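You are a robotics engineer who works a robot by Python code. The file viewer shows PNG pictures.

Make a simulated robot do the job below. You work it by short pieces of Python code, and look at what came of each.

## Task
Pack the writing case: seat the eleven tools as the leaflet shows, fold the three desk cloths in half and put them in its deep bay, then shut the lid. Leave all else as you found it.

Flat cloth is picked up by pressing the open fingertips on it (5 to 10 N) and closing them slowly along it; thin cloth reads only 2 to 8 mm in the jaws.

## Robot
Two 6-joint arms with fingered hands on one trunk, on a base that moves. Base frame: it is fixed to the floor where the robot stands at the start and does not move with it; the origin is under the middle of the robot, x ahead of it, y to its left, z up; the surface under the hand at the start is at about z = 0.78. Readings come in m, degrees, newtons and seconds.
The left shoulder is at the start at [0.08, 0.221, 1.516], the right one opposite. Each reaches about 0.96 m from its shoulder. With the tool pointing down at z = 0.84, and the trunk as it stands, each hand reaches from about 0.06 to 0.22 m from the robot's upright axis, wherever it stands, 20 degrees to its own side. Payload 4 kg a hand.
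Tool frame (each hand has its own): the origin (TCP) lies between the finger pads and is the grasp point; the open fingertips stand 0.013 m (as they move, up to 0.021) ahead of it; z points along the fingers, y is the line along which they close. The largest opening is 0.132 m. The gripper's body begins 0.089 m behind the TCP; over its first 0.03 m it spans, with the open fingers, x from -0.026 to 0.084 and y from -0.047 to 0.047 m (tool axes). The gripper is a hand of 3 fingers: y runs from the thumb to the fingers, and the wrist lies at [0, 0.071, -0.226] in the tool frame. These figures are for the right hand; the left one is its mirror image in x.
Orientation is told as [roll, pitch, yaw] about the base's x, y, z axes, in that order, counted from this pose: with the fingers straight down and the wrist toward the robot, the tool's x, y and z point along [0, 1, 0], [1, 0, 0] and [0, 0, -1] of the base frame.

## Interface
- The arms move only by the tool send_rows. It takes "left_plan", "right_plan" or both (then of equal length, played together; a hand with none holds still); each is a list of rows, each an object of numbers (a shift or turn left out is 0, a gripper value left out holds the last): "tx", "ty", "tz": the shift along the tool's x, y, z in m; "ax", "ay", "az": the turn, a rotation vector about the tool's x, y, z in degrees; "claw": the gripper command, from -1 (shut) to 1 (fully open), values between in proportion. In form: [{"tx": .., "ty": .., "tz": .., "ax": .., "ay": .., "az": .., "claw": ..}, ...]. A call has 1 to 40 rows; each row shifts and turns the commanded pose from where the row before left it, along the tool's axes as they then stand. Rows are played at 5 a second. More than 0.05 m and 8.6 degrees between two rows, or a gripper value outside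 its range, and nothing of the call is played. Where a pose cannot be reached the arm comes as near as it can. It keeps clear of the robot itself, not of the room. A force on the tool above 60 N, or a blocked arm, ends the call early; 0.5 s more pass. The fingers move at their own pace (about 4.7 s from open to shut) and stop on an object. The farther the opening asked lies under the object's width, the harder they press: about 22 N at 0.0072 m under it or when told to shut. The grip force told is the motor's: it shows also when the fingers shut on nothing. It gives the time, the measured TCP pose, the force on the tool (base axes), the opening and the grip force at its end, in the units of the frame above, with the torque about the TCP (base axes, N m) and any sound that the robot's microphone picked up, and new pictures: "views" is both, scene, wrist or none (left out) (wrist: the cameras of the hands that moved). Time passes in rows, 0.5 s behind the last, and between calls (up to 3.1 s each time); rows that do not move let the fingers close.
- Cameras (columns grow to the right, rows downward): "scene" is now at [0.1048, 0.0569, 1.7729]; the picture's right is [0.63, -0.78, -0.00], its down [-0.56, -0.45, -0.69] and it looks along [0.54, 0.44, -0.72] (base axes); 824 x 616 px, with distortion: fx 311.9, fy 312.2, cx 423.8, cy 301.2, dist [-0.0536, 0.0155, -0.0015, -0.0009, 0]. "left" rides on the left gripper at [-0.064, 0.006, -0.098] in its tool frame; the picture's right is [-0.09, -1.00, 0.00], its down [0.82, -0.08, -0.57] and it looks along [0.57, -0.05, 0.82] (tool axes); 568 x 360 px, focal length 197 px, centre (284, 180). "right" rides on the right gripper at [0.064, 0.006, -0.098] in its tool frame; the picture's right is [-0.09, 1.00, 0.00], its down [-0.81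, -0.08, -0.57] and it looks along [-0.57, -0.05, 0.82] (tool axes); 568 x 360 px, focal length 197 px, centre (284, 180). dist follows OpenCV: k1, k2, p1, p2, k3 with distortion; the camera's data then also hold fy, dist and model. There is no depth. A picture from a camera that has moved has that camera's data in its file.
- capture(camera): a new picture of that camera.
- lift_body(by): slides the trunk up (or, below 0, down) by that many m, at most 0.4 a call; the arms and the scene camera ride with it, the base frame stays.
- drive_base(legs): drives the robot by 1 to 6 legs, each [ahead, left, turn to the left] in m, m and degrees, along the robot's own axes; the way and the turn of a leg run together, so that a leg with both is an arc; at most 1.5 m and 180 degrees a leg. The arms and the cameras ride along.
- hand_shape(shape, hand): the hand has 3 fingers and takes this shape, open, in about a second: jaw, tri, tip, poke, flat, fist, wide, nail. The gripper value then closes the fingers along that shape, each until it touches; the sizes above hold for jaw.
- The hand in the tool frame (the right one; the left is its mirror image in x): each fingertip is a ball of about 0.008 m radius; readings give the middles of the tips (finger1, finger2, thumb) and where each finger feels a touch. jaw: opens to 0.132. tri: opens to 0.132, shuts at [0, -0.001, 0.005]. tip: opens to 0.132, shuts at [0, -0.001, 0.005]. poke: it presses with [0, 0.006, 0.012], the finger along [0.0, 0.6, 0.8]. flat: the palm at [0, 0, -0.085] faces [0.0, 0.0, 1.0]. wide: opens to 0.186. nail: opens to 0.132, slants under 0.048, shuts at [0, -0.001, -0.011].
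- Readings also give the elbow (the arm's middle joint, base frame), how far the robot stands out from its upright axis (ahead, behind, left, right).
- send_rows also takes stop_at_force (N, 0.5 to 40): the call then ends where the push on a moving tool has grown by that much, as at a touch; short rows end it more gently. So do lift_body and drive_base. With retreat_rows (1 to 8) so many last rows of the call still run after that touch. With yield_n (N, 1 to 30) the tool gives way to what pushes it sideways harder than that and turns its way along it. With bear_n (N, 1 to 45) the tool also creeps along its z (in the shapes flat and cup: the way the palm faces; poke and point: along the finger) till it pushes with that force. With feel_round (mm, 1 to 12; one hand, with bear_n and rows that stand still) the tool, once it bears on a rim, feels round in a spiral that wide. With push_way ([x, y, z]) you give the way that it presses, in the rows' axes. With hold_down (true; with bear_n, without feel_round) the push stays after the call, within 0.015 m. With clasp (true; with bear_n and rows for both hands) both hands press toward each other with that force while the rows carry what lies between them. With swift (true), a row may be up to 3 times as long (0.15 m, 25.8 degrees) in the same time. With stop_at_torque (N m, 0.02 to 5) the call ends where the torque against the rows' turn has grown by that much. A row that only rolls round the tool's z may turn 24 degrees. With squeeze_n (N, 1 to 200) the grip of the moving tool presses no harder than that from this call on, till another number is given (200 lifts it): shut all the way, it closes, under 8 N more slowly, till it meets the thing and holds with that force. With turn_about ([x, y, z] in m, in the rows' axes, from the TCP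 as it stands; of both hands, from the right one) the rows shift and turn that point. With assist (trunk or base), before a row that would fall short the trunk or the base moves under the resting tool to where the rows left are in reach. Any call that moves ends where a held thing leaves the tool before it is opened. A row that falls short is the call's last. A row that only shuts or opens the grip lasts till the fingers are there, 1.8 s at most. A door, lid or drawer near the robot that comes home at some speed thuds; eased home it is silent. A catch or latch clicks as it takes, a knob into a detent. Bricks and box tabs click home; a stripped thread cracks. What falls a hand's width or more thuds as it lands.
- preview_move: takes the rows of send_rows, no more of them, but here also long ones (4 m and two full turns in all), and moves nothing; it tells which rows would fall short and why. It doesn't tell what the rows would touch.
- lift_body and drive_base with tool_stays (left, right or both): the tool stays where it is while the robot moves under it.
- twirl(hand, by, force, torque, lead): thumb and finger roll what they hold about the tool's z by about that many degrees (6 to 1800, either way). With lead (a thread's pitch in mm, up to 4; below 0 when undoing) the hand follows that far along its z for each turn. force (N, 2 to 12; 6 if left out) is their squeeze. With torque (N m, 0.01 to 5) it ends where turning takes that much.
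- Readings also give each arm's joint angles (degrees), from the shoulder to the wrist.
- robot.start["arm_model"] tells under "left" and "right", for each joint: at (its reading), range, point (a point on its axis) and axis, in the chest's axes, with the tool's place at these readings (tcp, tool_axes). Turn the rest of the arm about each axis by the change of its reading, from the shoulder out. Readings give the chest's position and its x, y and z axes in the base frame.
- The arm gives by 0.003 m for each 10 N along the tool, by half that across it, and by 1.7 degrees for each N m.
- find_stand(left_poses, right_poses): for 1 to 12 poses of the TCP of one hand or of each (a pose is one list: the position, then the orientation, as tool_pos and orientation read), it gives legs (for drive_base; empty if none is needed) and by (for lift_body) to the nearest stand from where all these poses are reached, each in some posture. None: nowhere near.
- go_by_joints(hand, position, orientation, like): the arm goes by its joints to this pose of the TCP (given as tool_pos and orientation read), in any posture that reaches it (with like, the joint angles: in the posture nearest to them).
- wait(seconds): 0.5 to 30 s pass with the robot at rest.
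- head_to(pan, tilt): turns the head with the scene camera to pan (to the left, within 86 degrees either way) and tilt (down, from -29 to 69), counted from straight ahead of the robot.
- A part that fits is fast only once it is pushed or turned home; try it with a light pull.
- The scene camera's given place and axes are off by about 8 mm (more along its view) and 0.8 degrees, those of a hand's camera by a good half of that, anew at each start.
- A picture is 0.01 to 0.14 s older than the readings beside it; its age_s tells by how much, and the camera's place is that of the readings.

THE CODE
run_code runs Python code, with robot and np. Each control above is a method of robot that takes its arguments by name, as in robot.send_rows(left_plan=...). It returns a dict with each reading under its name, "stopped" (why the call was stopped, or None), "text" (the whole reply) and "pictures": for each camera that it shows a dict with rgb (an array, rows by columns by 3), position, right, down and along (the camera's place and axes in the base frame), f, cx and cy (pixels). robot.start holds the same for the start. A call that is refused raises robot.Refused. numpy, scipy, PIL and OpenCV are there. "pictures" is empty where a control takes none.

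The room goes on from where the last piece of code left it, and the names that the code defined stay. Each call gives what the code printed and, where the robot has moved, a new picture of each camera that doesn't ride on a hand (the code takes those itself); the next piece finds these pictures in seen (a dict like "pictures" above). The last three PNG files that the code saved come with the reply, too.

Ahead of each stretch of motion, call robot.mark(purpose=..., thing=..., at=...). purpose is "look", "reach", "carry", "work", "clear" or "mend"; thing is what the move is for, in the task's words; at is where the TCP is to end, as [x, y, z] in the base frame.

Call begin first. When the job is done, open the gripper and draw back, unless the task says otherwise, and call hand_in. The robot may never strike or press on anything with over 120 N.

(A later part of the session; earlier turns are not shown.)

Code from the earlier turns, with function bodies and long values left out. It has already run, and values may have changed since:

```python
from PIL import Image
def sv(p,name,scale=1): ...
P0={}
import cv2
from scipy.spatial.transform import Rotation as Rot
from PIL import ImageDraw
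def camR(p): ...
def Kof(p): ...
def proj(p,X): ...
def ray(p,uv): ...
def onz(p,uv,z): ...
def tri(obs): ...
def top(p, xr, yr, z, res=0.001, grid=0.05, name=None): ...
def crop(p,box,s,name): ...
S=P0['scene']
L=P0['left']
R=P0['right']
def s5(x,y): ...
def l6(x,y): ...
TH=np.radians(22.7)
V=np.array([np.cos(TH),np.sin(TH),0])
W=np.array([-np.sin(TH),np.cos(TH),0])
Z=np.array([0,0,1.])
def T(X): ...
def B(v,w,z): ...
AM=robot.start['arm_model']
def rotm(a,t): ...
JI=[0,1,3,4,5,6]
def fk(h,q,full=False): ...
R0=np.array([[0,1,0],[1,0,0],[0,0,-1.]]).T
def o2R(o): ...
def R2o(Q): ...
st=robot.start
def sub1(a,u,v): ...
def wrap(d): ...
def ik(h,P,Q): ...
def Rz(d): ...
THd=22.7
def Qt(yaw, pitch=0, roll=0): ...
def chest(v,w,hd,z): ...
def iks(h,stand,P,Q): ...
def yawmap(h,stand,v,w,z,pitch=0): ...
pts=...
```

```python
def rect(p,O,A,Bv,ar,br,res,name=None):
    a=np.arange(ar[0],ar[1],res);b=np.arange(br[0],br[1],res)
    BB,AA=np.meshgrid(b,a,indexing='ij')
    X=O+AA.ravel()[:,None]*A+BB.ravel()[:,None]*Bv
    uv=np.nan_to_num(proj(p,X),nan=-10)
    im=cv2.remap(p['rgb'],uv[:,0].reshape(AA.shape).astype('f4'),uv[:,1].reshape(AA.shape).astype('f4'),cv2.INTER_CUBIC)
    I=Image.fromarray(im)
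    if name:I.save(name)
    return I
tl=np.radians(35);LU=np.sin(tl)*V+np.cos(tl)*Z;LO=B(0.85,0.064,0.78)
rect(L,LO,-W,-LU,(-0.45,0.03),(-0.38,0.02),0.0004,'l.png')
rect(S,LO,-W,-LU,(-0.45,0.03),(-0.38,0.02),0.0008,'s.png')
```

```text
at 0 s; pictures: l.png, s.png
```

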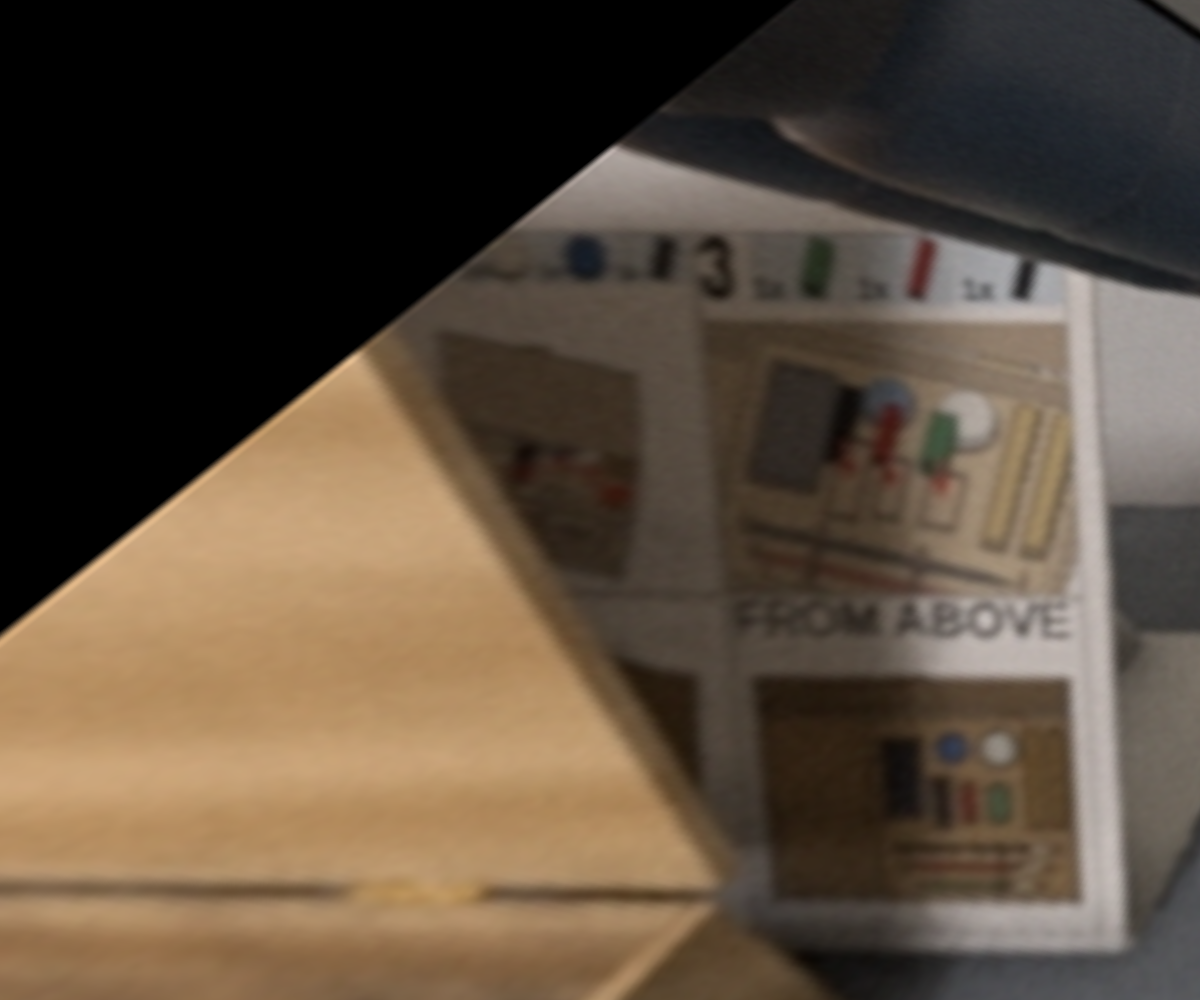

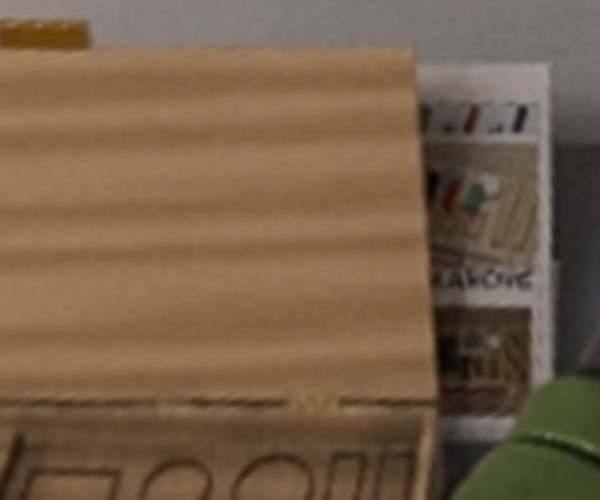

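```python
CAM={'left':dict(p=np.array([-0.064,0.006,-0.098])),'right':dict(p=np.array([0.064,0.006,-0.098]))}
for h in CAM:
    Q=o2R(st[h+'_orientation']);p=P0[h]
    CAM[h]['p']=Q.T@(p['position']-st[h+'_tool_pos']);CAM[h]['R']=camR(p)@Q
    print(CAM[h])
def camat(h,P,Q):
    Rc=CAM[h]['R']@Q.T
    return dict(position=P+Q@CAM[h]['p'],right=Rc[0],down=Rc[1],along=Rc[2],f=197.3,cx=284.,cy=180.)
def handpts(h,op=0.075):
    sx=1 if h=='right' else -1
    a=[]
    for z,r,f in ((0.005,0.009,1),(-0.02,0.012,1),(-0.045,0.014,0.9),(-0.07,0.015,0.6)):
        y=op*f+0.03*(1-f)
        a+=[(0.012,y,z,r),(-0.012,y,z,r),(0,-y,z,r)]
    a+=[(0,0.02,-0.11,0.035),(0,-0.02,-0.11,0.035),(sx*0.064,0.006,-0.11,0.024),(0,0.02,-0.16,0.045),(0,0.071,-0.226,0.06)]
    return np.array(a)
def drect(X,O,A,Bv,la,lb):
    d=X-O;a=np.clip(d@A,0,la);b=np.clip(d@Bv,0,lb)
    return np.linalg.norm(d-a[:,None]*A-b[:,None]*Bv,axis=1)
LIDO=B(0.835,0.15,0.875);lt=np.radians(13);LIDU=np.sin(lt)*V+np.cos(lt)*Z;LIDN=np.cross(W,LIDU)
gp=np.array([LO+a*W+b*LU for a in (0.02,0.16,0.24,0.31) for b in (0.03,0.12,0.2,0.3)])
C0=np.array(st['chest axes']).T;c0=np.array(st['chest position'])
def score(q,dz=0):
    P,Q,pts,_=fk('left',q,True);P=C0@P+c0+[0,0,dz];Q=C0@Q;pts=pts@C0.T+c0+[0,0,dz]
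    hp=handpts('left');X=P+hp[:,:3]@Q.T;r=hp[:,3]
    X=np.r_[X,[pts[2]+(pts[4]-pts[2])*t for t in (0,.3,.6,.8)]];r=np.r_[r,[.06,.05,.05,.05]]
    cl=min((drect(X,LIDO,W,LIDU,.49,.32)-r).min(),(drect(X,LO,W,LU,.32,.33)-r).min(),(X[:,2]-r).min()-0.88)
    c=camat('left',P,Q);uv=proj(c,gp)
    ok=(uv[:,0]>5)&(uv[:,0]<563)&(uv[:,1]>5)&(uv[:,1]<355)&(((uv[:,0]>190)&(uv[:,0]<392))|(uv[:,1]<115)|((uv[:,0]>190)&(uv[:,1]<160)))
    d=gp-c['position'];t=((LIDO-c['position'])@LIDN)/(d@LIDN);H=c['position']+d*t[:,None]-LIDO
    ok&=~((t>0)&(t<1)&(H@W>-0.005)&(H@LIDU<0.305))
    J=np.stack([proj(c,gp+0.001*W)-uv,proj(c,gp+0.001*LU)-uv],2);J=np.nan_to_num(J)
    s=np.linalg.svd(J,compute_uv=False)[:,1]
    return np.sum(np.sqrt(np.minimum(s,0.8))*ok)/len(gp),cl,ok.mean(),P,Q,c
q0=np.array(st['left_joint angles']);rg=np.array(AM['left']['range'])
rng=np.random.default_rng(0)
def obj(q,dz):
    s,cl,*_=score(q,dz);return s-10*max(0,0.04-cl)-0.0006*np.abs(q-q0).sum()
for dz in (0,-0.08):
    best=q0.copy();bs=obj(best,dz)
    for it in range(5000):
        sg=[25,10,4][it%3]
        q=np.clip(best+rng.normal(0,sg,7)*[.4,.4,0,.8,1,1,1],rg[:,0]+4,rg[:,1]-4);q[2]=0;q[3]=max(q[3],22)
        s=obj(q,dz)
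        if s>bs:best,bs=q,s
    s,cl,ok,P,Q,c=score(best,dz);print(dz,best.round(0),s,cl,ok,T(P),R2o(Q).round(0),T(c['position']),T(c['along']))
    if dz==0: qlook=best
```

```text
{'p': array([-0.06422642,  0.00482398, -0.09703013]), 'R': array([[-9.26747886e-02, -9.95660721e-01,  4.38869193e-04],
       [ 8.15097756e-01, -7.61431329e-02, -5.74326737e-01],
       [ 5.71797863e-01, -5.28528094e-02,  8.18694451e-01]])}
{'p': array([ 0.06254539,  0.00640977, -0.09851892]), 'R': array([[-9.24406128e-02,  9.95740182e-01, -5.77325561e-04],
       [-8.14978935e-01, -7.59190130e-02, -5.74458692e-01],
       [-5.72055446e-01, -5.26034852e-02,  8.18501833e-01]])}
0 [ 14.  51.   0.  33.   1. -76.  15.] 0.6272530757857473 0.04673915649044284 1.0 [0.9223 0.0757 1.0333] [ -4. -47.  31.] [0.8607 0.0078 1.1051] [ 0.5085  0.6013 -0.6164]
-0.08 [ 15.  54.   0.  41.   2. -93.   9.] 0.6348218468324897 0.04195466575705642 1.0 [0.9232 0.0752 1.0286] [ -4. -42.  27.] [0.8632 0.013  1.1067] [ 0.4965  0.5539 -0.6684]
at 0 s; pictures: none, as the robot has not moved
```

```python
from scipy.spatial.transform import Slerp
ST=dict(st)
LOG=[]
def upd(r):
    for k,v in r.items():
        if k not in('pictures',): ST[k]=v
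    return r
def cur(h): return np.array(ST[h+'_tool_pos']),o2R(ST[h+'_orientation'])
def rvec(Qa,Qb): return Rot.from_matrix(Qa.T@Qb).as_rotvec(degrees=True)
def dense(wps,blend=0.04):
    """wps: list of (P,Q); dense path with rounded corners"""
    Ps=[];Qs=[]
    for (Pa,Qa),(Pb,Qb) in zip(wps[:-1],wps[1:]):
        rv=rvec(Qa,Qb);n=max(2,int(max(np.linalg.norm(Pb-Pa)/0.002,np.linalg.norm(rv)/0.35)))
        for t in np.arange(n)/n:
            Ps.append(Pa+(Pb-Pa)*t);Qs.append(Qa@Rot.from_rotvec(rv*t,degrees=True).as_matrix())
    Ps.append(wps[-1][0]);Qs.append(wps[-1][1]);Ps=np.array(Ps);Rs=Rot.from_matrix(np.array(Qs))
    k=int(blend/0.002/2)
    if k>0 and len(wps)>2:
        P2=Ps.copy();qq=[]
        for i in range(len(Ps)):
            m=min(k,i,len(Ps)-1-i);P2[i]=Ps[i-m:i+m+1].mean(0);qq.append(Rs[i-m:i+m+1].mean().as_matrix())
        Ps=P2;Rs=Rot.from_matrix(np.array(qq))
    return Ps,Rs
def sample(wps,v=0.04,w=7.5,n=None,blend=0.04,ease=True):
    Ps,Rs=dense(wps,blend)
    dl=np.linalg.norm(np.diff(Ps,axis=0),axis=1)/v;da=np.degrees((Rs[:-1].inv()*Rs[1:]).magnitude())/w
    s=np.r_[0,np.cumsum(np.maximum(np.maximum(dl,da),1e-9))]
    n0=int(np.ceil(s[-1]+(1.5 if ease else 0)));n=max(n or 0,n0,1)
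    sp=np.ones(n)
    if ease and n>=4: sp[0]=sp[-1]=0.45;sp[1]=sp[-2]=0.8
    elif ease and n==3: sp[0]=sp[-1]=0.6
    u=np.cumsum(sp)/sp.sum()*s[-1];u[-1]=s[-1]
    idx=np.interp(u,s,np.arange(len(s)));sl=Slerp(np.arange(len(s)),Rs)
    return [(np.array([np.interp(i,np.arange(len(s)),Ps[:,k]) for k in range(3)]),sl(i).as_matrix()) for i in idx]
def torows(start,poses,claw=None):
    P,Q=start;rows=[]
    for i,(Pn,Qn) in enumerate(poses):
        t=Q.T@(Pn-P);a=rvec(Q,Qn)
        r=dict(tx=float(t[0]),ty=float(t[1]),tz=float(t[2]),ax=float(a[0]),ay=float(a[1]),az=float(a[2]))
        c=claw[i] if isinstance(claw,(list,np.ndarray)) else claw
        if c is not None:r['claw']=float(c)
        rows.append(r);P,Q=Pn,Qn
    return rows
def show(r,hs=('left','right')):
    print('t=%.1f stopped=%s'%(r['clock'],r['stopped']))
    for h in hs:
        P=np.array(r[h+'_tool_pos']);Q=o2R(r[h+'_orientation'])
        print(' ',h,T(P),'ori(tab)',R2o(Rz(-THd)@Q).round(1),'F',T(np.array(r[h+'_wrist_force'])).round(1),'w',r[h+'_gripper_width'],'g',r[h+'_grasp_force'],'q',r[h+'_joint angles'])
    for ln in r['text'].split('\n'):
        if not ln.startswith(('left_','right_','clock','trunk travel','robot x','stands out','chest','head pan')) or 'touch' in ln or 'mean' in ln: print('   >',ln)
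def cap(c):
    r=robot.capture(camera=c);p=r['pictures'][c]
    p['cam']=c;p['st']=dict(ST);LOG.append(p);return p
for c in P0: P0[c]['cam']=c;P0[c]['st']=dict(ST);LOG.append(P0[c])
_,_,_,Pl,Ql,_=score(qlook)
poses=sample([cur('left'),(Pl,Ql)],v=0.03)
for P,Q in poses:
    r=ik('left',C0.T@(P-c0),C0.T@Q);print(T(P),r[0][1].round(0),round(score(r[0][1])[1],3))
rows=torows(cur('left'),poses)
print(robot.preview_move(left_plan=rows)['text'])
```

```text
[ 0.7663 -0.0682  0.99  ] [   1.   38.    0.   55.    0. -103.    1.] 0.06
[ 0.7818 -0.0539  0.9943] [   2.   38.    0.   54.    0. -101.    2.] 0.062
[ 0.8012 -0.036   0.9997] [  4.  39.   0.  54.   0. -99.   3.] 0.065
[ 0.8205 -0.0182  1.0051] [  6.  40.   0.  52.   0. -96.   5.] 0.068
[ 8.3990e-01 -3.0000e-04  1.0104e+00] [  8.  41.   0.  50.   0. -93.   7.] 0.071
[0.8593 0.0176 1.0158] [  9.  43.   0.  48.   0. -90.   9.] 0.074
[0.8787 0.0354 1.0212] [ 11.  45.   0.  45.   0. -87.  10.] 0.078
[0.8981 0.0533 1.0266] [ 12.  47.   0.  40.   0. -82.  12.] 0.068
[0.9136 0.0676 1.0309] [ 13.  49.   0.  36.   1. -79.  14.] 0.054
[0.9223 0.0757 1.0333] [ 14.  51.   0.  33.   1. -76.  15.] 0.047
every row is in reach
left fingertips at the last pose, as now bent (base frame): [[0.872, 0.442, 1.087], [0.86, 0.463, 1.086], [0.78, 0.399, 0.977]]
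at 0 s; pictures: scene
```

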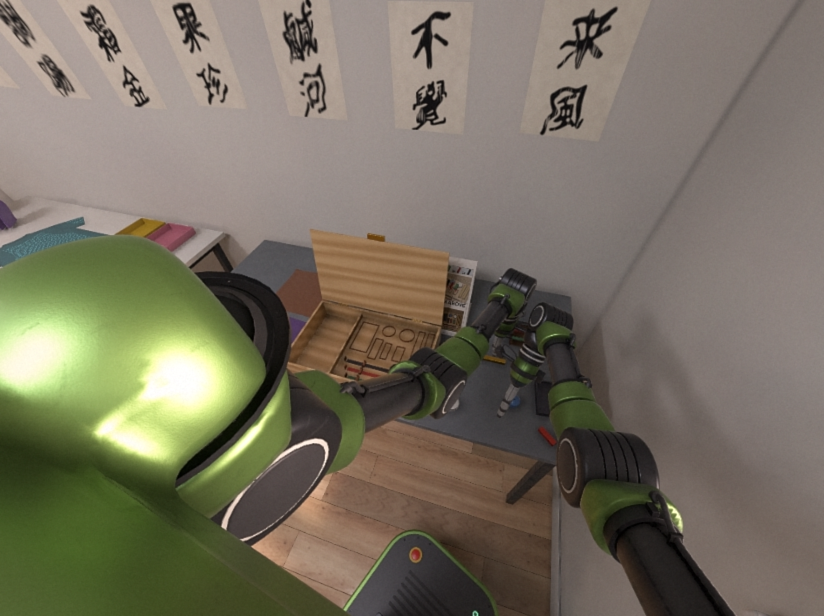

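```python
robot.mark(purpose='look',thing='leaflet',at=[float(x) for x in Pl])
r=upd(robot.send_rows(left_plan=rows));show(r)
L1=cap('left');S1=cap('scene')
sv(L1,'l.png',2.5)
rect(L1,LO,-W,-LU,(-0.50,0.03),(-0.38,0.02),0.0004,'t.png')
```

```text
t=3.3 stopped=None
  left [0.9207 0.0749 1.0346] ori(tab) [ -3.5 -47.5   8.5] F [-0.2  1.2  0. ] w 0.1319 g 0.1 q [13.6, 48.4, 0.0, 38.9, 0.3, -79.2, 15.2]
  right [ 0.5624 -0.1146  0.9856] ori(tab) [ -0.2   0.1 -22.6] F [-0.3 -0.2 -0.2] w 0.1319 g 0.0 q [-31.1, 49.2, 0.0, 32.8, 21.4, -115.9, 34.6]
   > left joints allow a turn about the tool's z of: [200.0, -150.0]
at 3 s; pictures: scene, l.png, t.png
```

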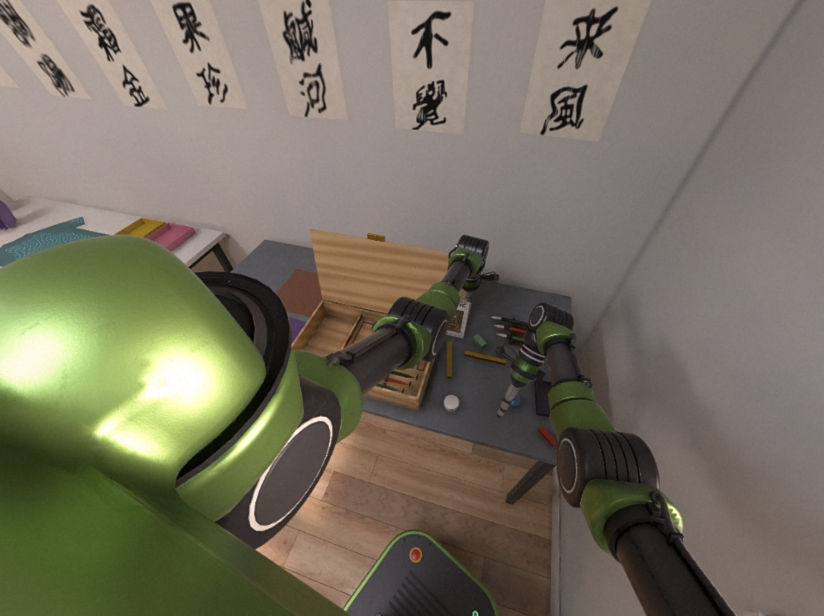

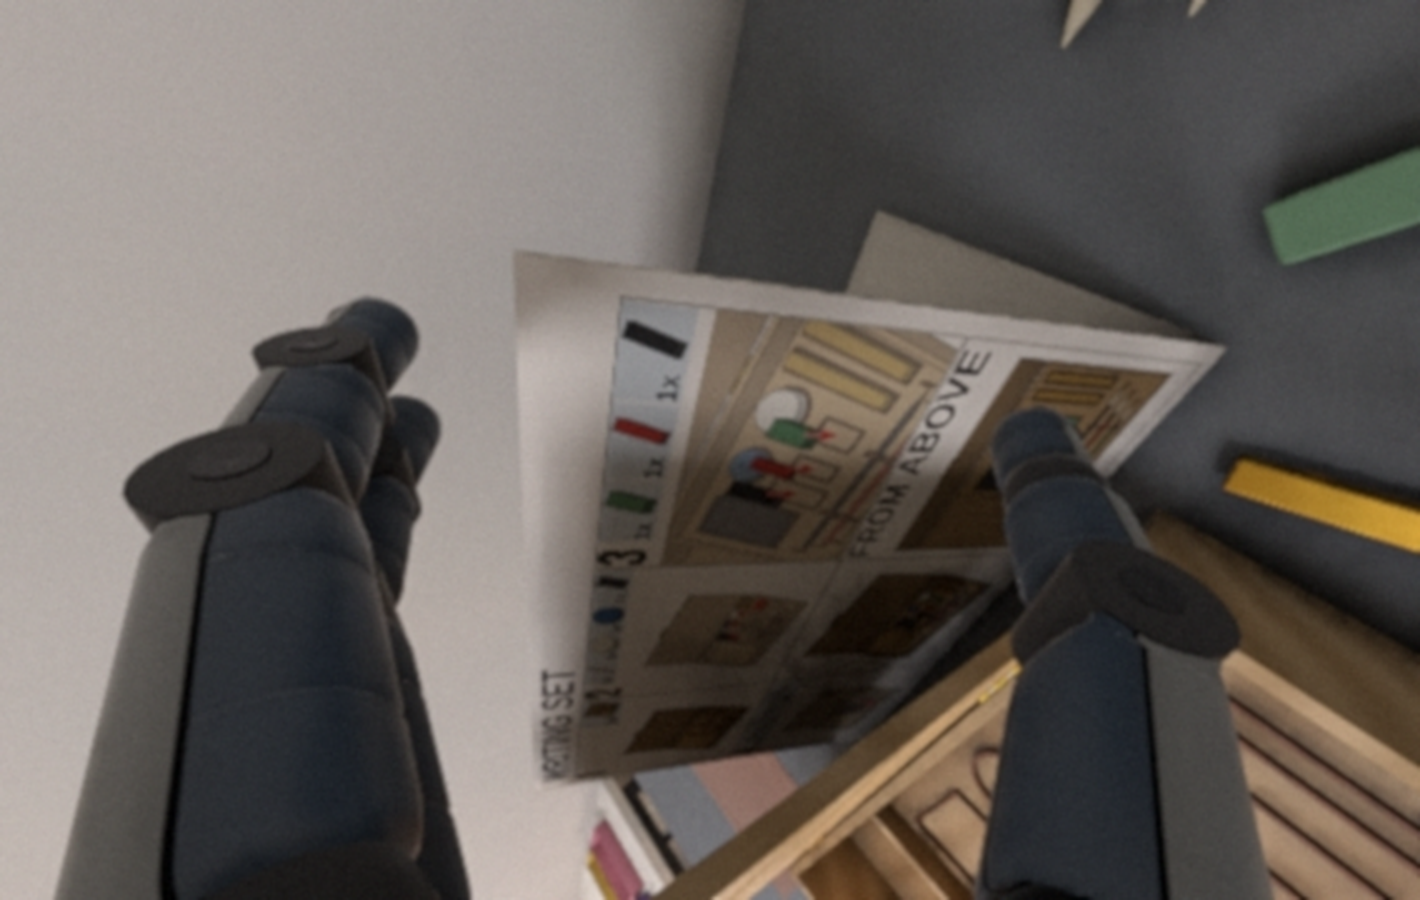

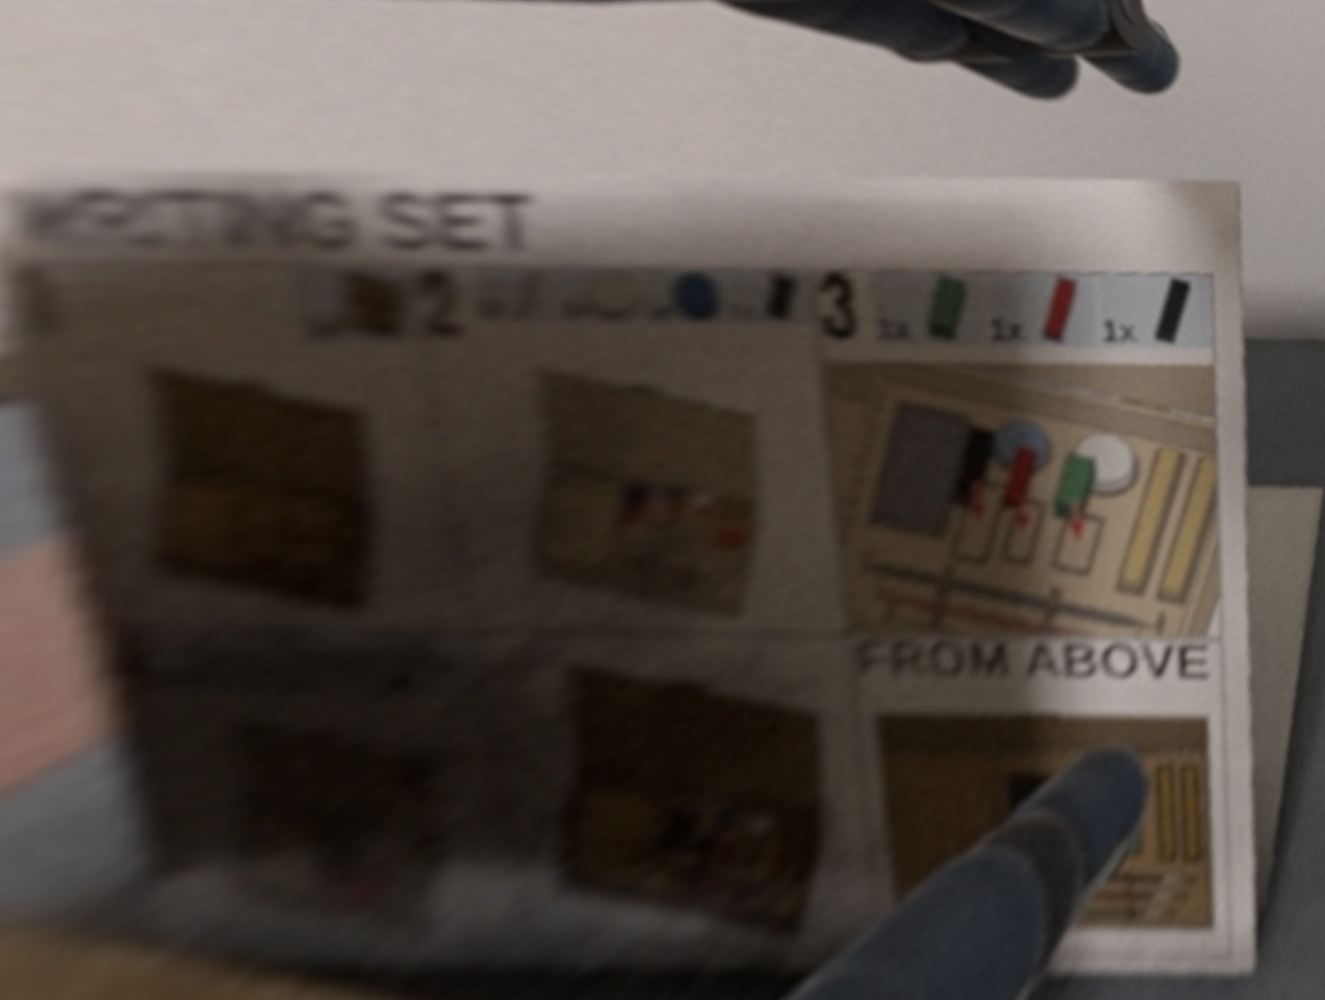

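```python
def capavg(c,n=6):
    p=cap(c);a=p['rgb'].astype('f4')
    for i in range(n-1): a+=robot.capture(camera=c)['pictures'][c]['rgb']
    p['avg']=a/n;p['rgb']=np.clip(a/n+0.5,0,255).astype('u1');return p
L1=capavg('left',16)
print(ST['clock'],ST['chest position'],robot.capture(camera='left').get('clock'))
pp=dict(L1);pp['rgb']=(255*np.clip(L1['avg']/200,0,1)**0.55).astype('u1')
rect(pp,LO,-W,-LU,(-0.50,-0.14),(-0.31,0.02),0.0003,'t.png')
rect(pp,LO,-W,-LU,(-0.18,0.01),(-0.31,0.02),0.00025,'l.png')
pp=dict(L);pp['rgb']=(255*np.clip(L['rgb']/200,0,1)**0.6).astype('u1')
rect(pp,LO,-W,-LU,(-0.18,0.01),(-0.27,0.0),0.00022,'r.png')
```

```text
3.3 [0.0056, 0.0021, 1.5158] None
at 3 s; pictures: t.png, l.png, r.png
```

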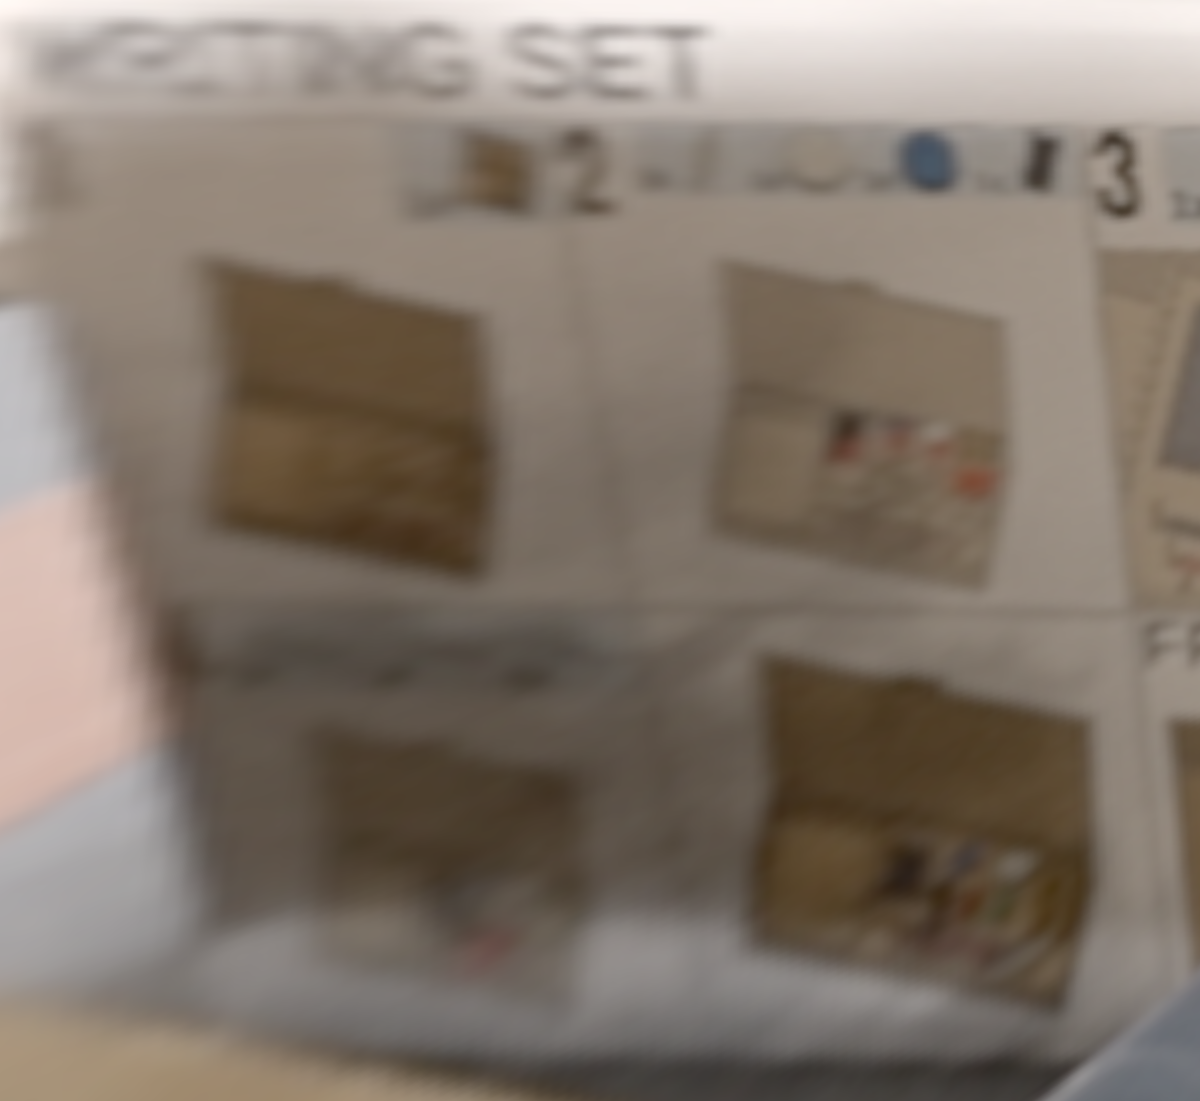

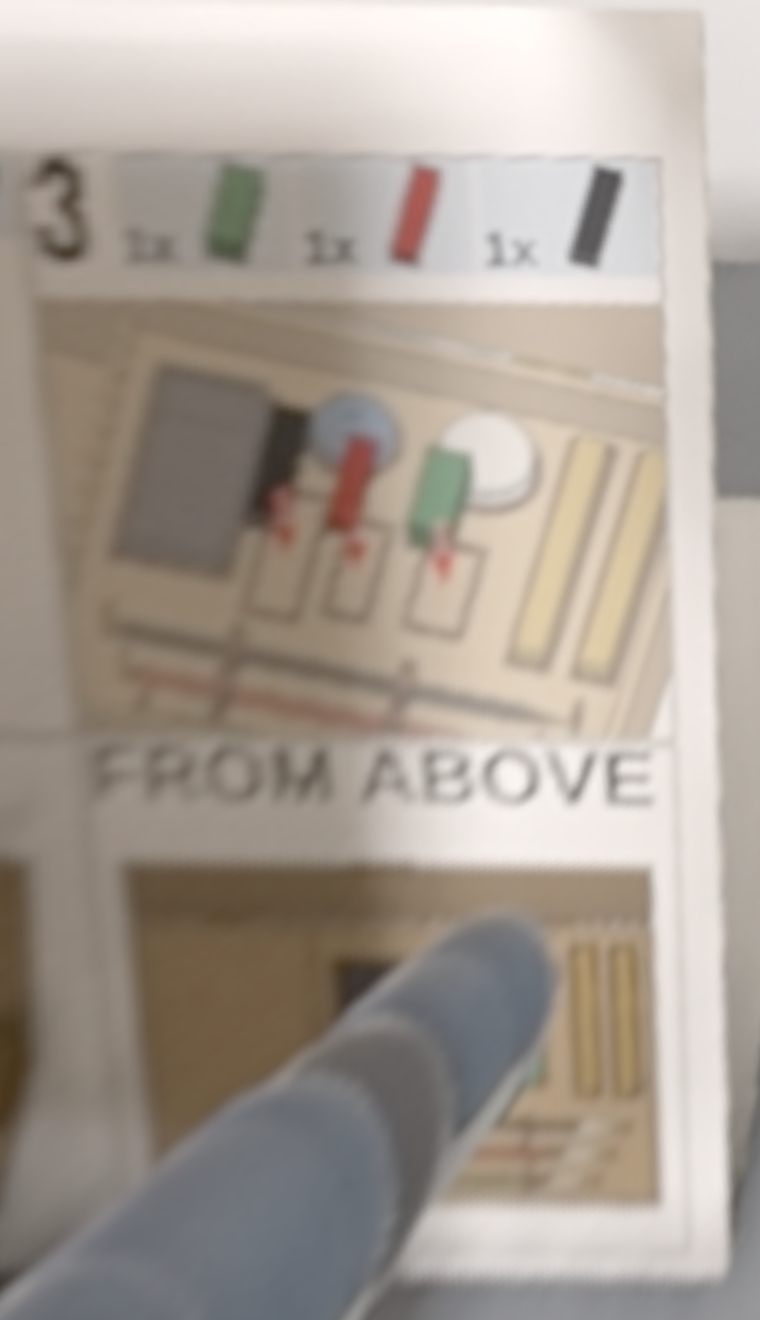

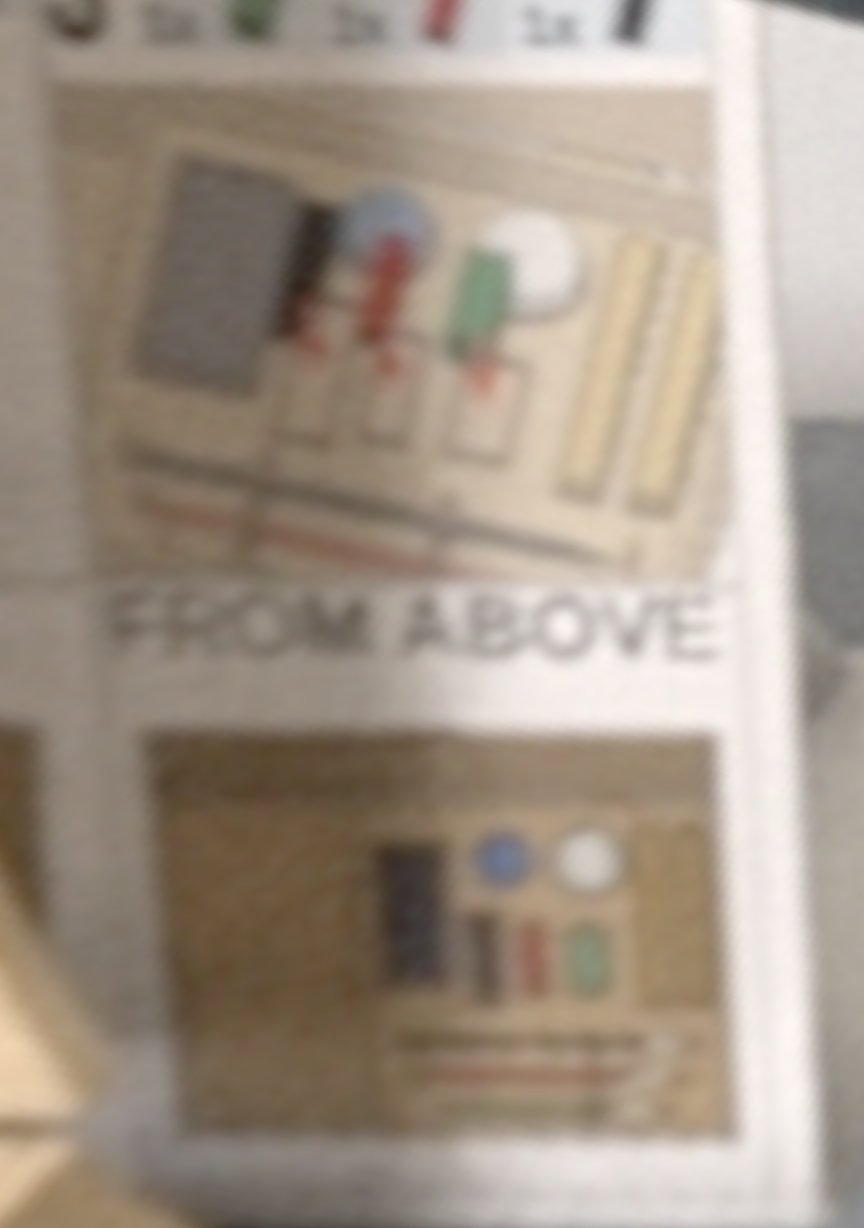

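```python
def topT(p,vr,wr,z,res=0.0005,grid=0.05,name=None,gamma=None,marks=None):
    vs=np.arange(vr[1],vr[0],-res);ws=np.arange(wr[1],wr[0],-res)
    VV,WW=np.meshgrid(vs,ws,indexing='ij')
    X=VV.ravel()[:,None]*V+WW.ravel()[:,None]*W+z*Z
    uv=np.nan_to_num(proj(p,X),nan=-10)
    src=p['rgb']
    if gamma: src=(255*np.clip(p.get('avg',src)/gamma[0],0,1)**gamma[1]).astype('u1')
    im=cv2.remap(src,uv[:,0].reshape(VV.shape).astype('f4'),uv[:,1].reshape(VV.shape).astype('f4'),cv2.INTER_CUBIC)
    I=Image.fromarray(im);D=ImageDraw.Draw(I,'RGBA')
    if grid:
        for x in np.arange(np.ceil(vr[0]/grid-1e-6)*grid,vr[1],grid):
            r=(vr[1]-x)/res;D.line([(0,r),(I.width,r)],fill=(255,255,0,50));D.text((2,r),'%.2f'%x,fill=(255,255,0,255))
        for y in np.arange(np.ceil(wr[0]/grid-1e-6)*grid,wr[1],grid):
            c=(wr[1]-y)/res;D.line([(c,0),(c,I.height)],fill=(255,255,0,50));D.text((c,2),'%.2f'%y,fill=(255,255,0,255))
    for m in marks or []:
        m=np.atleast_2d(m);xy=[((wr[1]-a[1])/res,(vr[1]-a[0])/res) for a in m]
        if len(xy)==1: x,y=xy[0];D.line([(x-6,y),(x+6,y)],fill=(0,255,255,255));D.line([(x,y-6),(x,y+6)],fill=(0,255,255,255))
        else: D.line(xy,fill=(0,255,255,200))
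    if name:I.save(name)
    return I
S1=capavg('scene',8);R1=capavg('right',8)
topT(S,(0.45,0.95),(0.05,0.75),0.83,0.0006,0.05,'t.png')
topT(S1,(0.45,1.1),(-0.4,0.45),0.79,0.0007,0.05,'s.png')
topT(R1,(0.45,1.0),(-0.4,0.0),0.80,0.0005,0.05,'r.png',gamma=(200,0.6))
```

```text
at 3 s; pictures: t.png, s.png, r.png
```

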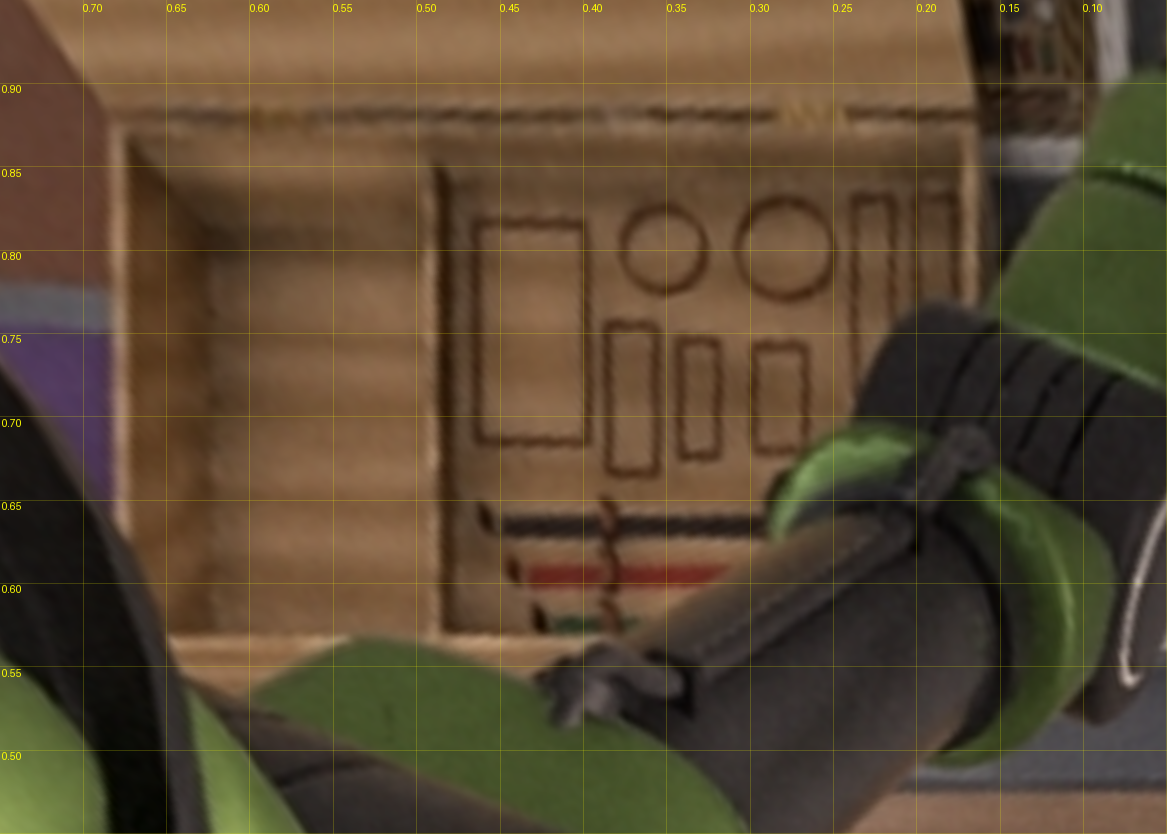

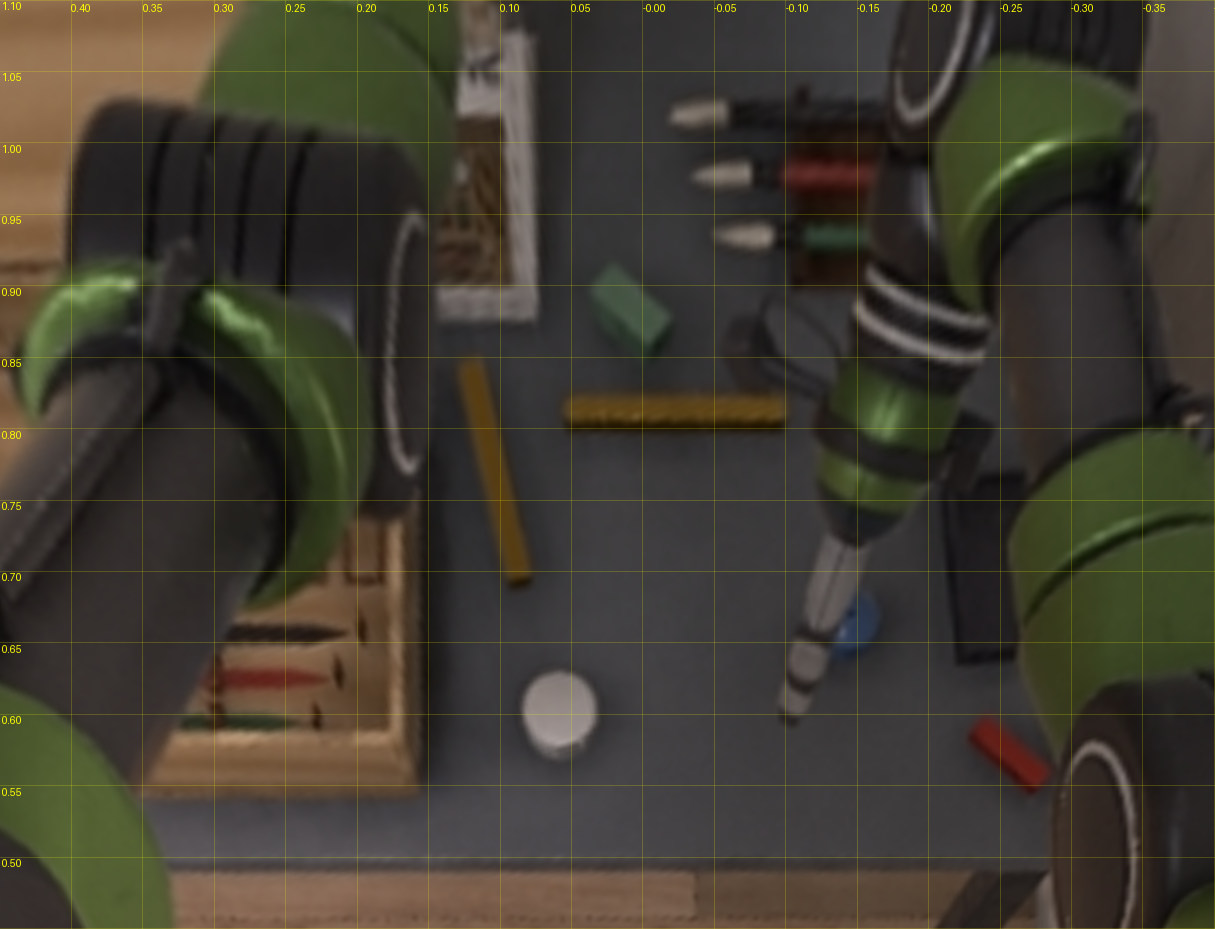

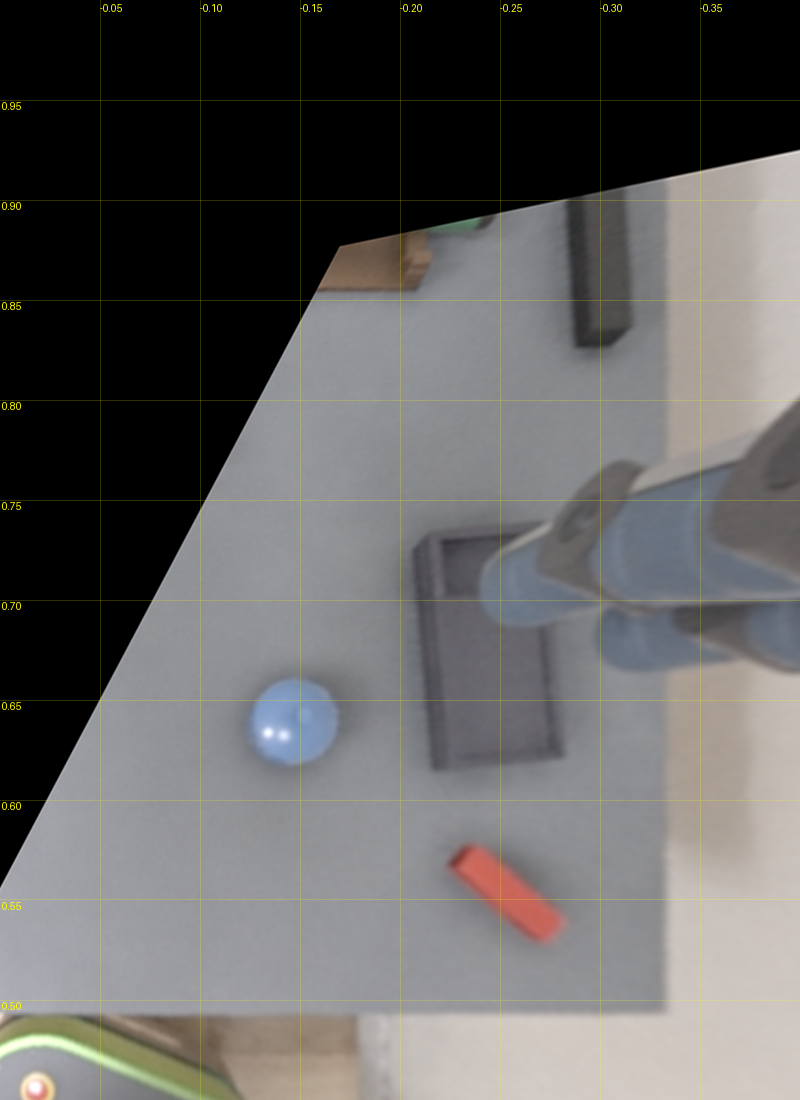

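```python
def marg(h,stand,P,Q,br='A'):
    r=iks(h,stand,P,Q)
    r=[x for x in r if (x[1][5]<0)==(br=='A')]
    if not r: return -99,None
    q=r[0][1];rg=np.array(AM[h]['range'])
    return min(min(q[i]-rg[i,0],rg[i,1]-q[i]) for i in (0,1,4,5,6)) if q[3]>18 else q[3]-40,q
def ymap(h,stand,v,w,z,pitch=0):
    s=''
    for y in range(-180,180,10):
        m,_=marg(h,stand,B(v,w,z),Qt(y,pitch));s+='.' if m<0 else ('+' if m<5 else 'A')
        if y in(-100,-10,80): s+='|'
    return s
pts=dict(red=(.553,-.255,.79),stone=(.675,-.245,.79),black=(.875,-.30,.79),blue=(.637,-.147,.79),brushK=(.975,-.16,.81),green=(.85,0,.79),bar1=(.78,-.03,.79),bar2=(.746,.1,.79),white=(.575,.056,.79),
  s_bar=(.73,.18,.845),s_stone=(.73,.43,.845),s_white=(.78,.27,.845),s_brush=(.58,.3,.85),s_up=(.7,.15,.92))
for stand in [(0.38,0.1,15,1.48),(0.40,0.15,15,1.44),(0.3,0.15,15,1.46),(0.25,0.25,0,1.42)]:
    c,C=chest(*stand);print(stand,'shoulder',T(c+C@[0.0746,-0.222,0]))
    for k,p in pts.items(): print('%8s'%k,ymap('right',stand,*p),'  ',ymap('left',stand,*p))
```

```text
(0.38, 0.1, 15, 1.48) shoulder [ 0.5158 -0.0914  1.48  ]
     red ......+..|.....++AA|AAAAAAAAA|A.A+.....    .........|.........|........A|A+AAA....
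   stone AAAAAAAAA|+........|++AAAAAAA|AAAAA+AAA    .........|.........|.........|.........
   black AAAAAAAAA|AAA++++++|+AAAAAAAA|AAAAAA.AA    .........|.........|.........|.........
    blue AAAAAAAAA|AA++.....|.++AAAAAA|AAAAAAAAA    AAAA.....|.........|..AAAAAAA|AA+.AAAAA
  brushK AAAAAAAAA|AAAAAA+++|+++AAAAAA|AAAAAAAA.    .........|.........|.........|.........
   green A++AAAAAA|AAAAAA++.|......+AA|AAAAAAAAA    AAAAA....|.........|.......AA|AAAAA.AAA
    bar1 A.AAAAAAA|AAAAA++..|......+AA|AAAAAAAAA    AAAAAAA..|.........|...AAAAAA|AAAA+.AAA
    bar2 AAAA.AAAA|AAAAAAAA+|+.......+|+AAAAAAAA    AAAAAAAAA|AA+++++++|+AAAAAAAA|AAAAA++AA
   white AAAAAAA.A|AAAAAAAAA|AA++.....|..++AAAAA    AAAAAAA++|.......++|AAAAAAAAA|AAA.AAAAA
   s_bar AAAAA.AAA|AAAAAAAA+|.........|...+AAAAA    AAAAAAAAA|+........|....+AAAA|AAAAAA.+A
 s_stone AAAAAA+.A|AAAAAAAAA|.........|.....AAAA    A+.AAAAAA|AAAA+....|........+|AAAAAAAAA
 s_white AAAAA.+AA|AAAAAAAAA|+........|.++AAAAAA    AAAAAAAAA|AA+......|.....+AAA|AAAAAAAA.
 s_brush AAAAAAAA.|AAAAAAAAA|AA+......|.....+AAA    AAAAAAAAA|A+.......|......+AA|AAAAAAAA.
    s_up AAAAA.+AA|AAAAAA+..|.........|.....+AAA    AAAAAAA+.|.........|.....+AAA|AAAAA+.AA
(0.4, 0.15, 15, 1.44) shoulder [ 0.5358 -0.0414  1.44  ]
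     red .........|.......+A|AAAAAAAAA|++.......    .........|.........|.........|.........
   stone AAAAAA+..|.........|.+AAAAAAA|AAA++AAAA    .........|.........|.........|.........
   black AAAAAAAAA|+........|.+AAAAAAA|AAAAA.+AA    .........|.........|.........|.........
    blue AAAAAAA+.|.........|.++AAAAAA|AAAA+AAAA    AAA......|.........|..AAAAAAA|AA.AAAAAA
  brushK AAAAAAAAA|AA+......|....+AAAA|AAAAAAA..    .........|.........|.........|.........
   green A.AAAAAAA|AAAA+....|.......+A|AAAAAAAAA    AAAAA....|.........|.....AAAA|AAAAA.AAA
    bar1 .AAAAAAAA|AAA+.....|......++A|AAAAAAAAA    AAAAAAA..|.........|..AAAAAAA|AAAA.AAAA
    bar2 AAA++AAAA|AAAAAA+..|.........|.+AAAAAAA    AAAAAAAAA|+........|++AAAAAAA|AAAAA.AAA
   white AAAAAAA+A|AAAAAAAAA|++.......|....+AAAA    AAAAAA+..|........+|AAAAAAAAA|AA.+AAAAA
   s_bar AAAAA.AAA|AAAAAA+..|.........|....AAAAA    AAAAAAA+.|.........|....+AAAA|AAAAA+.AA
 s_stone AAAAAA+.A|AAAAAAAAA|A++......|...+AAAAA    +.AAAAAAA|AA+......|........+|AAAAAAAAA
 s_white AAAAA.+AA|AAAAAAA+.|.........|...+AAAAA    AAAAAAAAA|+........|.....+AAA|AAAAAAA.+
 s_brush AAAAAAAA.|+AAAAAAAA|A+.......|.......+A    AAAAAAA+.|.........|.....+AAA|AAAAAA.AA
    s_up AAAAA.AAA|AAAAA+...|.........|.....+AAA    AAAAA+...|.........|.....+AAA|AAAA+.+AA
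(0.3, 0.15, 15, 1.46) shoulder [ 0.4358 -0.0414  1.46  ]
     red AAAAAA+..|........+|+AAAAAAAA|AAA.AAAAA    .........|.........|.........|.........
   stone AAAAAAAA+|+........|.+AAAAAAA|AAAAA.AAA    .........|.........|.........|.........
   black AAAAAAAAA|AAA......|.AAAAAAAA|AAAAAA.AA    .........|.........|.........|.........
    blue AAAAAAAAA|++.......|...+AAAAA|AAAAAA.AA    .........|.........|.........|AAA.AAAA.
  brushK AAAAAAAAA|A........|......AAA|AAAAAAA+.    .........|.........|.........|.........
   green +.AAAAAAA|AAAAA++..|....++AAA|AAAAAAAAA    .........|.........|.........|.........
    bar1 .AAAAAAAA|AAAA+....|.....++AA|AAAAAAAAA    .........|.........|.........|.AAAA.AAA
    bar2 AA++AAAAA|AAAAAA+..|........+|AAAAAAAAA    AAAAAAAAA|AA.......|.AAAAAAAA|AAAAA+.AA
   white AAAAAAAAA|AAAAAAA+.|.........|+AAAAAAAA    AAAAAAAA+|+.......+|AAAAAAAAA|AAA+.AAAA
   s_bar AAA+.AAAA|AAAAAA+..|.........|.+AAAAAAA    AAAAAAAAA|++.......|...+AAAAA|AAAAAA.+A
 s_stone AAAAA+.AA|AAAAAAAAA|AA.......|..AAAAAAA    +.AAAAAAA|AAA+.....|.......+A|AAAAAAAAA
 s_white AAAA.+AAA|AAAAAAA++|.........|.+AAAAAAA    AAAAAAAAA|AA+......|....+AAAA|AAAAAAA+.
 s_brush AAAAAA+.A|AAAAAAAAA|+........|.....+AAA    AAAAAAAAA|+........|.....+AAA|AAAAAAA.A
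    s_up AAA+.AAAA|AAAA+....|.........|...+AAAAA    AAAAAAA+.|.........|.....+AAA|AAAAA+.AA
(0.25, 0.25, 0, 1.42) shoulder [0.3316 0.03   1.42  ]
     red AAAAAA+..|.........|.+AAAAAAA|AAA+.AAAA    .........|.........|.........|.........
   stone AAAAAAAA+|+........|..+AAAAAA|AAAAA.AAA    .........|.........|.........|.........
   black AAA......|.........|.........|.AAAAA.AA    .........|.........|.........|.........
    blue AAAAAAAAA|+........|...+AAAAA|AAAAAA.AA    .........|.........|.........|.........
  brushK AA.......|.........|.........|.....AA.+    .........|.........|.........|.........
   green .AAAAAAAA|AAAAAAAAA|AAAAAAAAA|AAAAAAAA+    .........|.........|.........|.........
    bar1 +AAAAAAAA|AAA+.....|....++AAA|AAAAAAAA.    .........|.........|.........|.........
    bar2 A.AAAAAAA|AAAA+....|.......+A|AAAAAAAAA    AAAAAAAA.|.........|..AAAAAAA|AAAA+.AAA
   white +.AAAAAAA|AAA+.....|.......+A|AAAAAAAAA    AAAAAAA++|.......++|AAAAAAAAA|AAA.AAAAA
   s_bar AA.+AAAAA|AAAA+....|.........|+AAAAAAAA    AAAAAAAA+|.........|...+AAAAA|AAAAA.+AA
 s_stone AAAA..AAA|AAAAAAAAA|AA......A|AAAAAAAAA    +AAAAAAAA|A+.......|.......+A|AAAAAAAA.
 s_white AA+.AAAAA|AAAAAA+..|.........|+AAAAAAAA    AAAAAAAAA|+........|....+AAAA|AAAAAA..A
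 s_brush AAAA+.AAA|AAAAAA+..|.........|....+AAAA    AAAAAA+..|.........|.....+AAA|AAAAA..AA
    s_up A+.AAAAAA|AA+......|.........|..+AAAAAA    AAAAAA+..|.........|....+AAAA|AAAA+.+AA
at 3 s; pictures: none, as the robot has not moved
```

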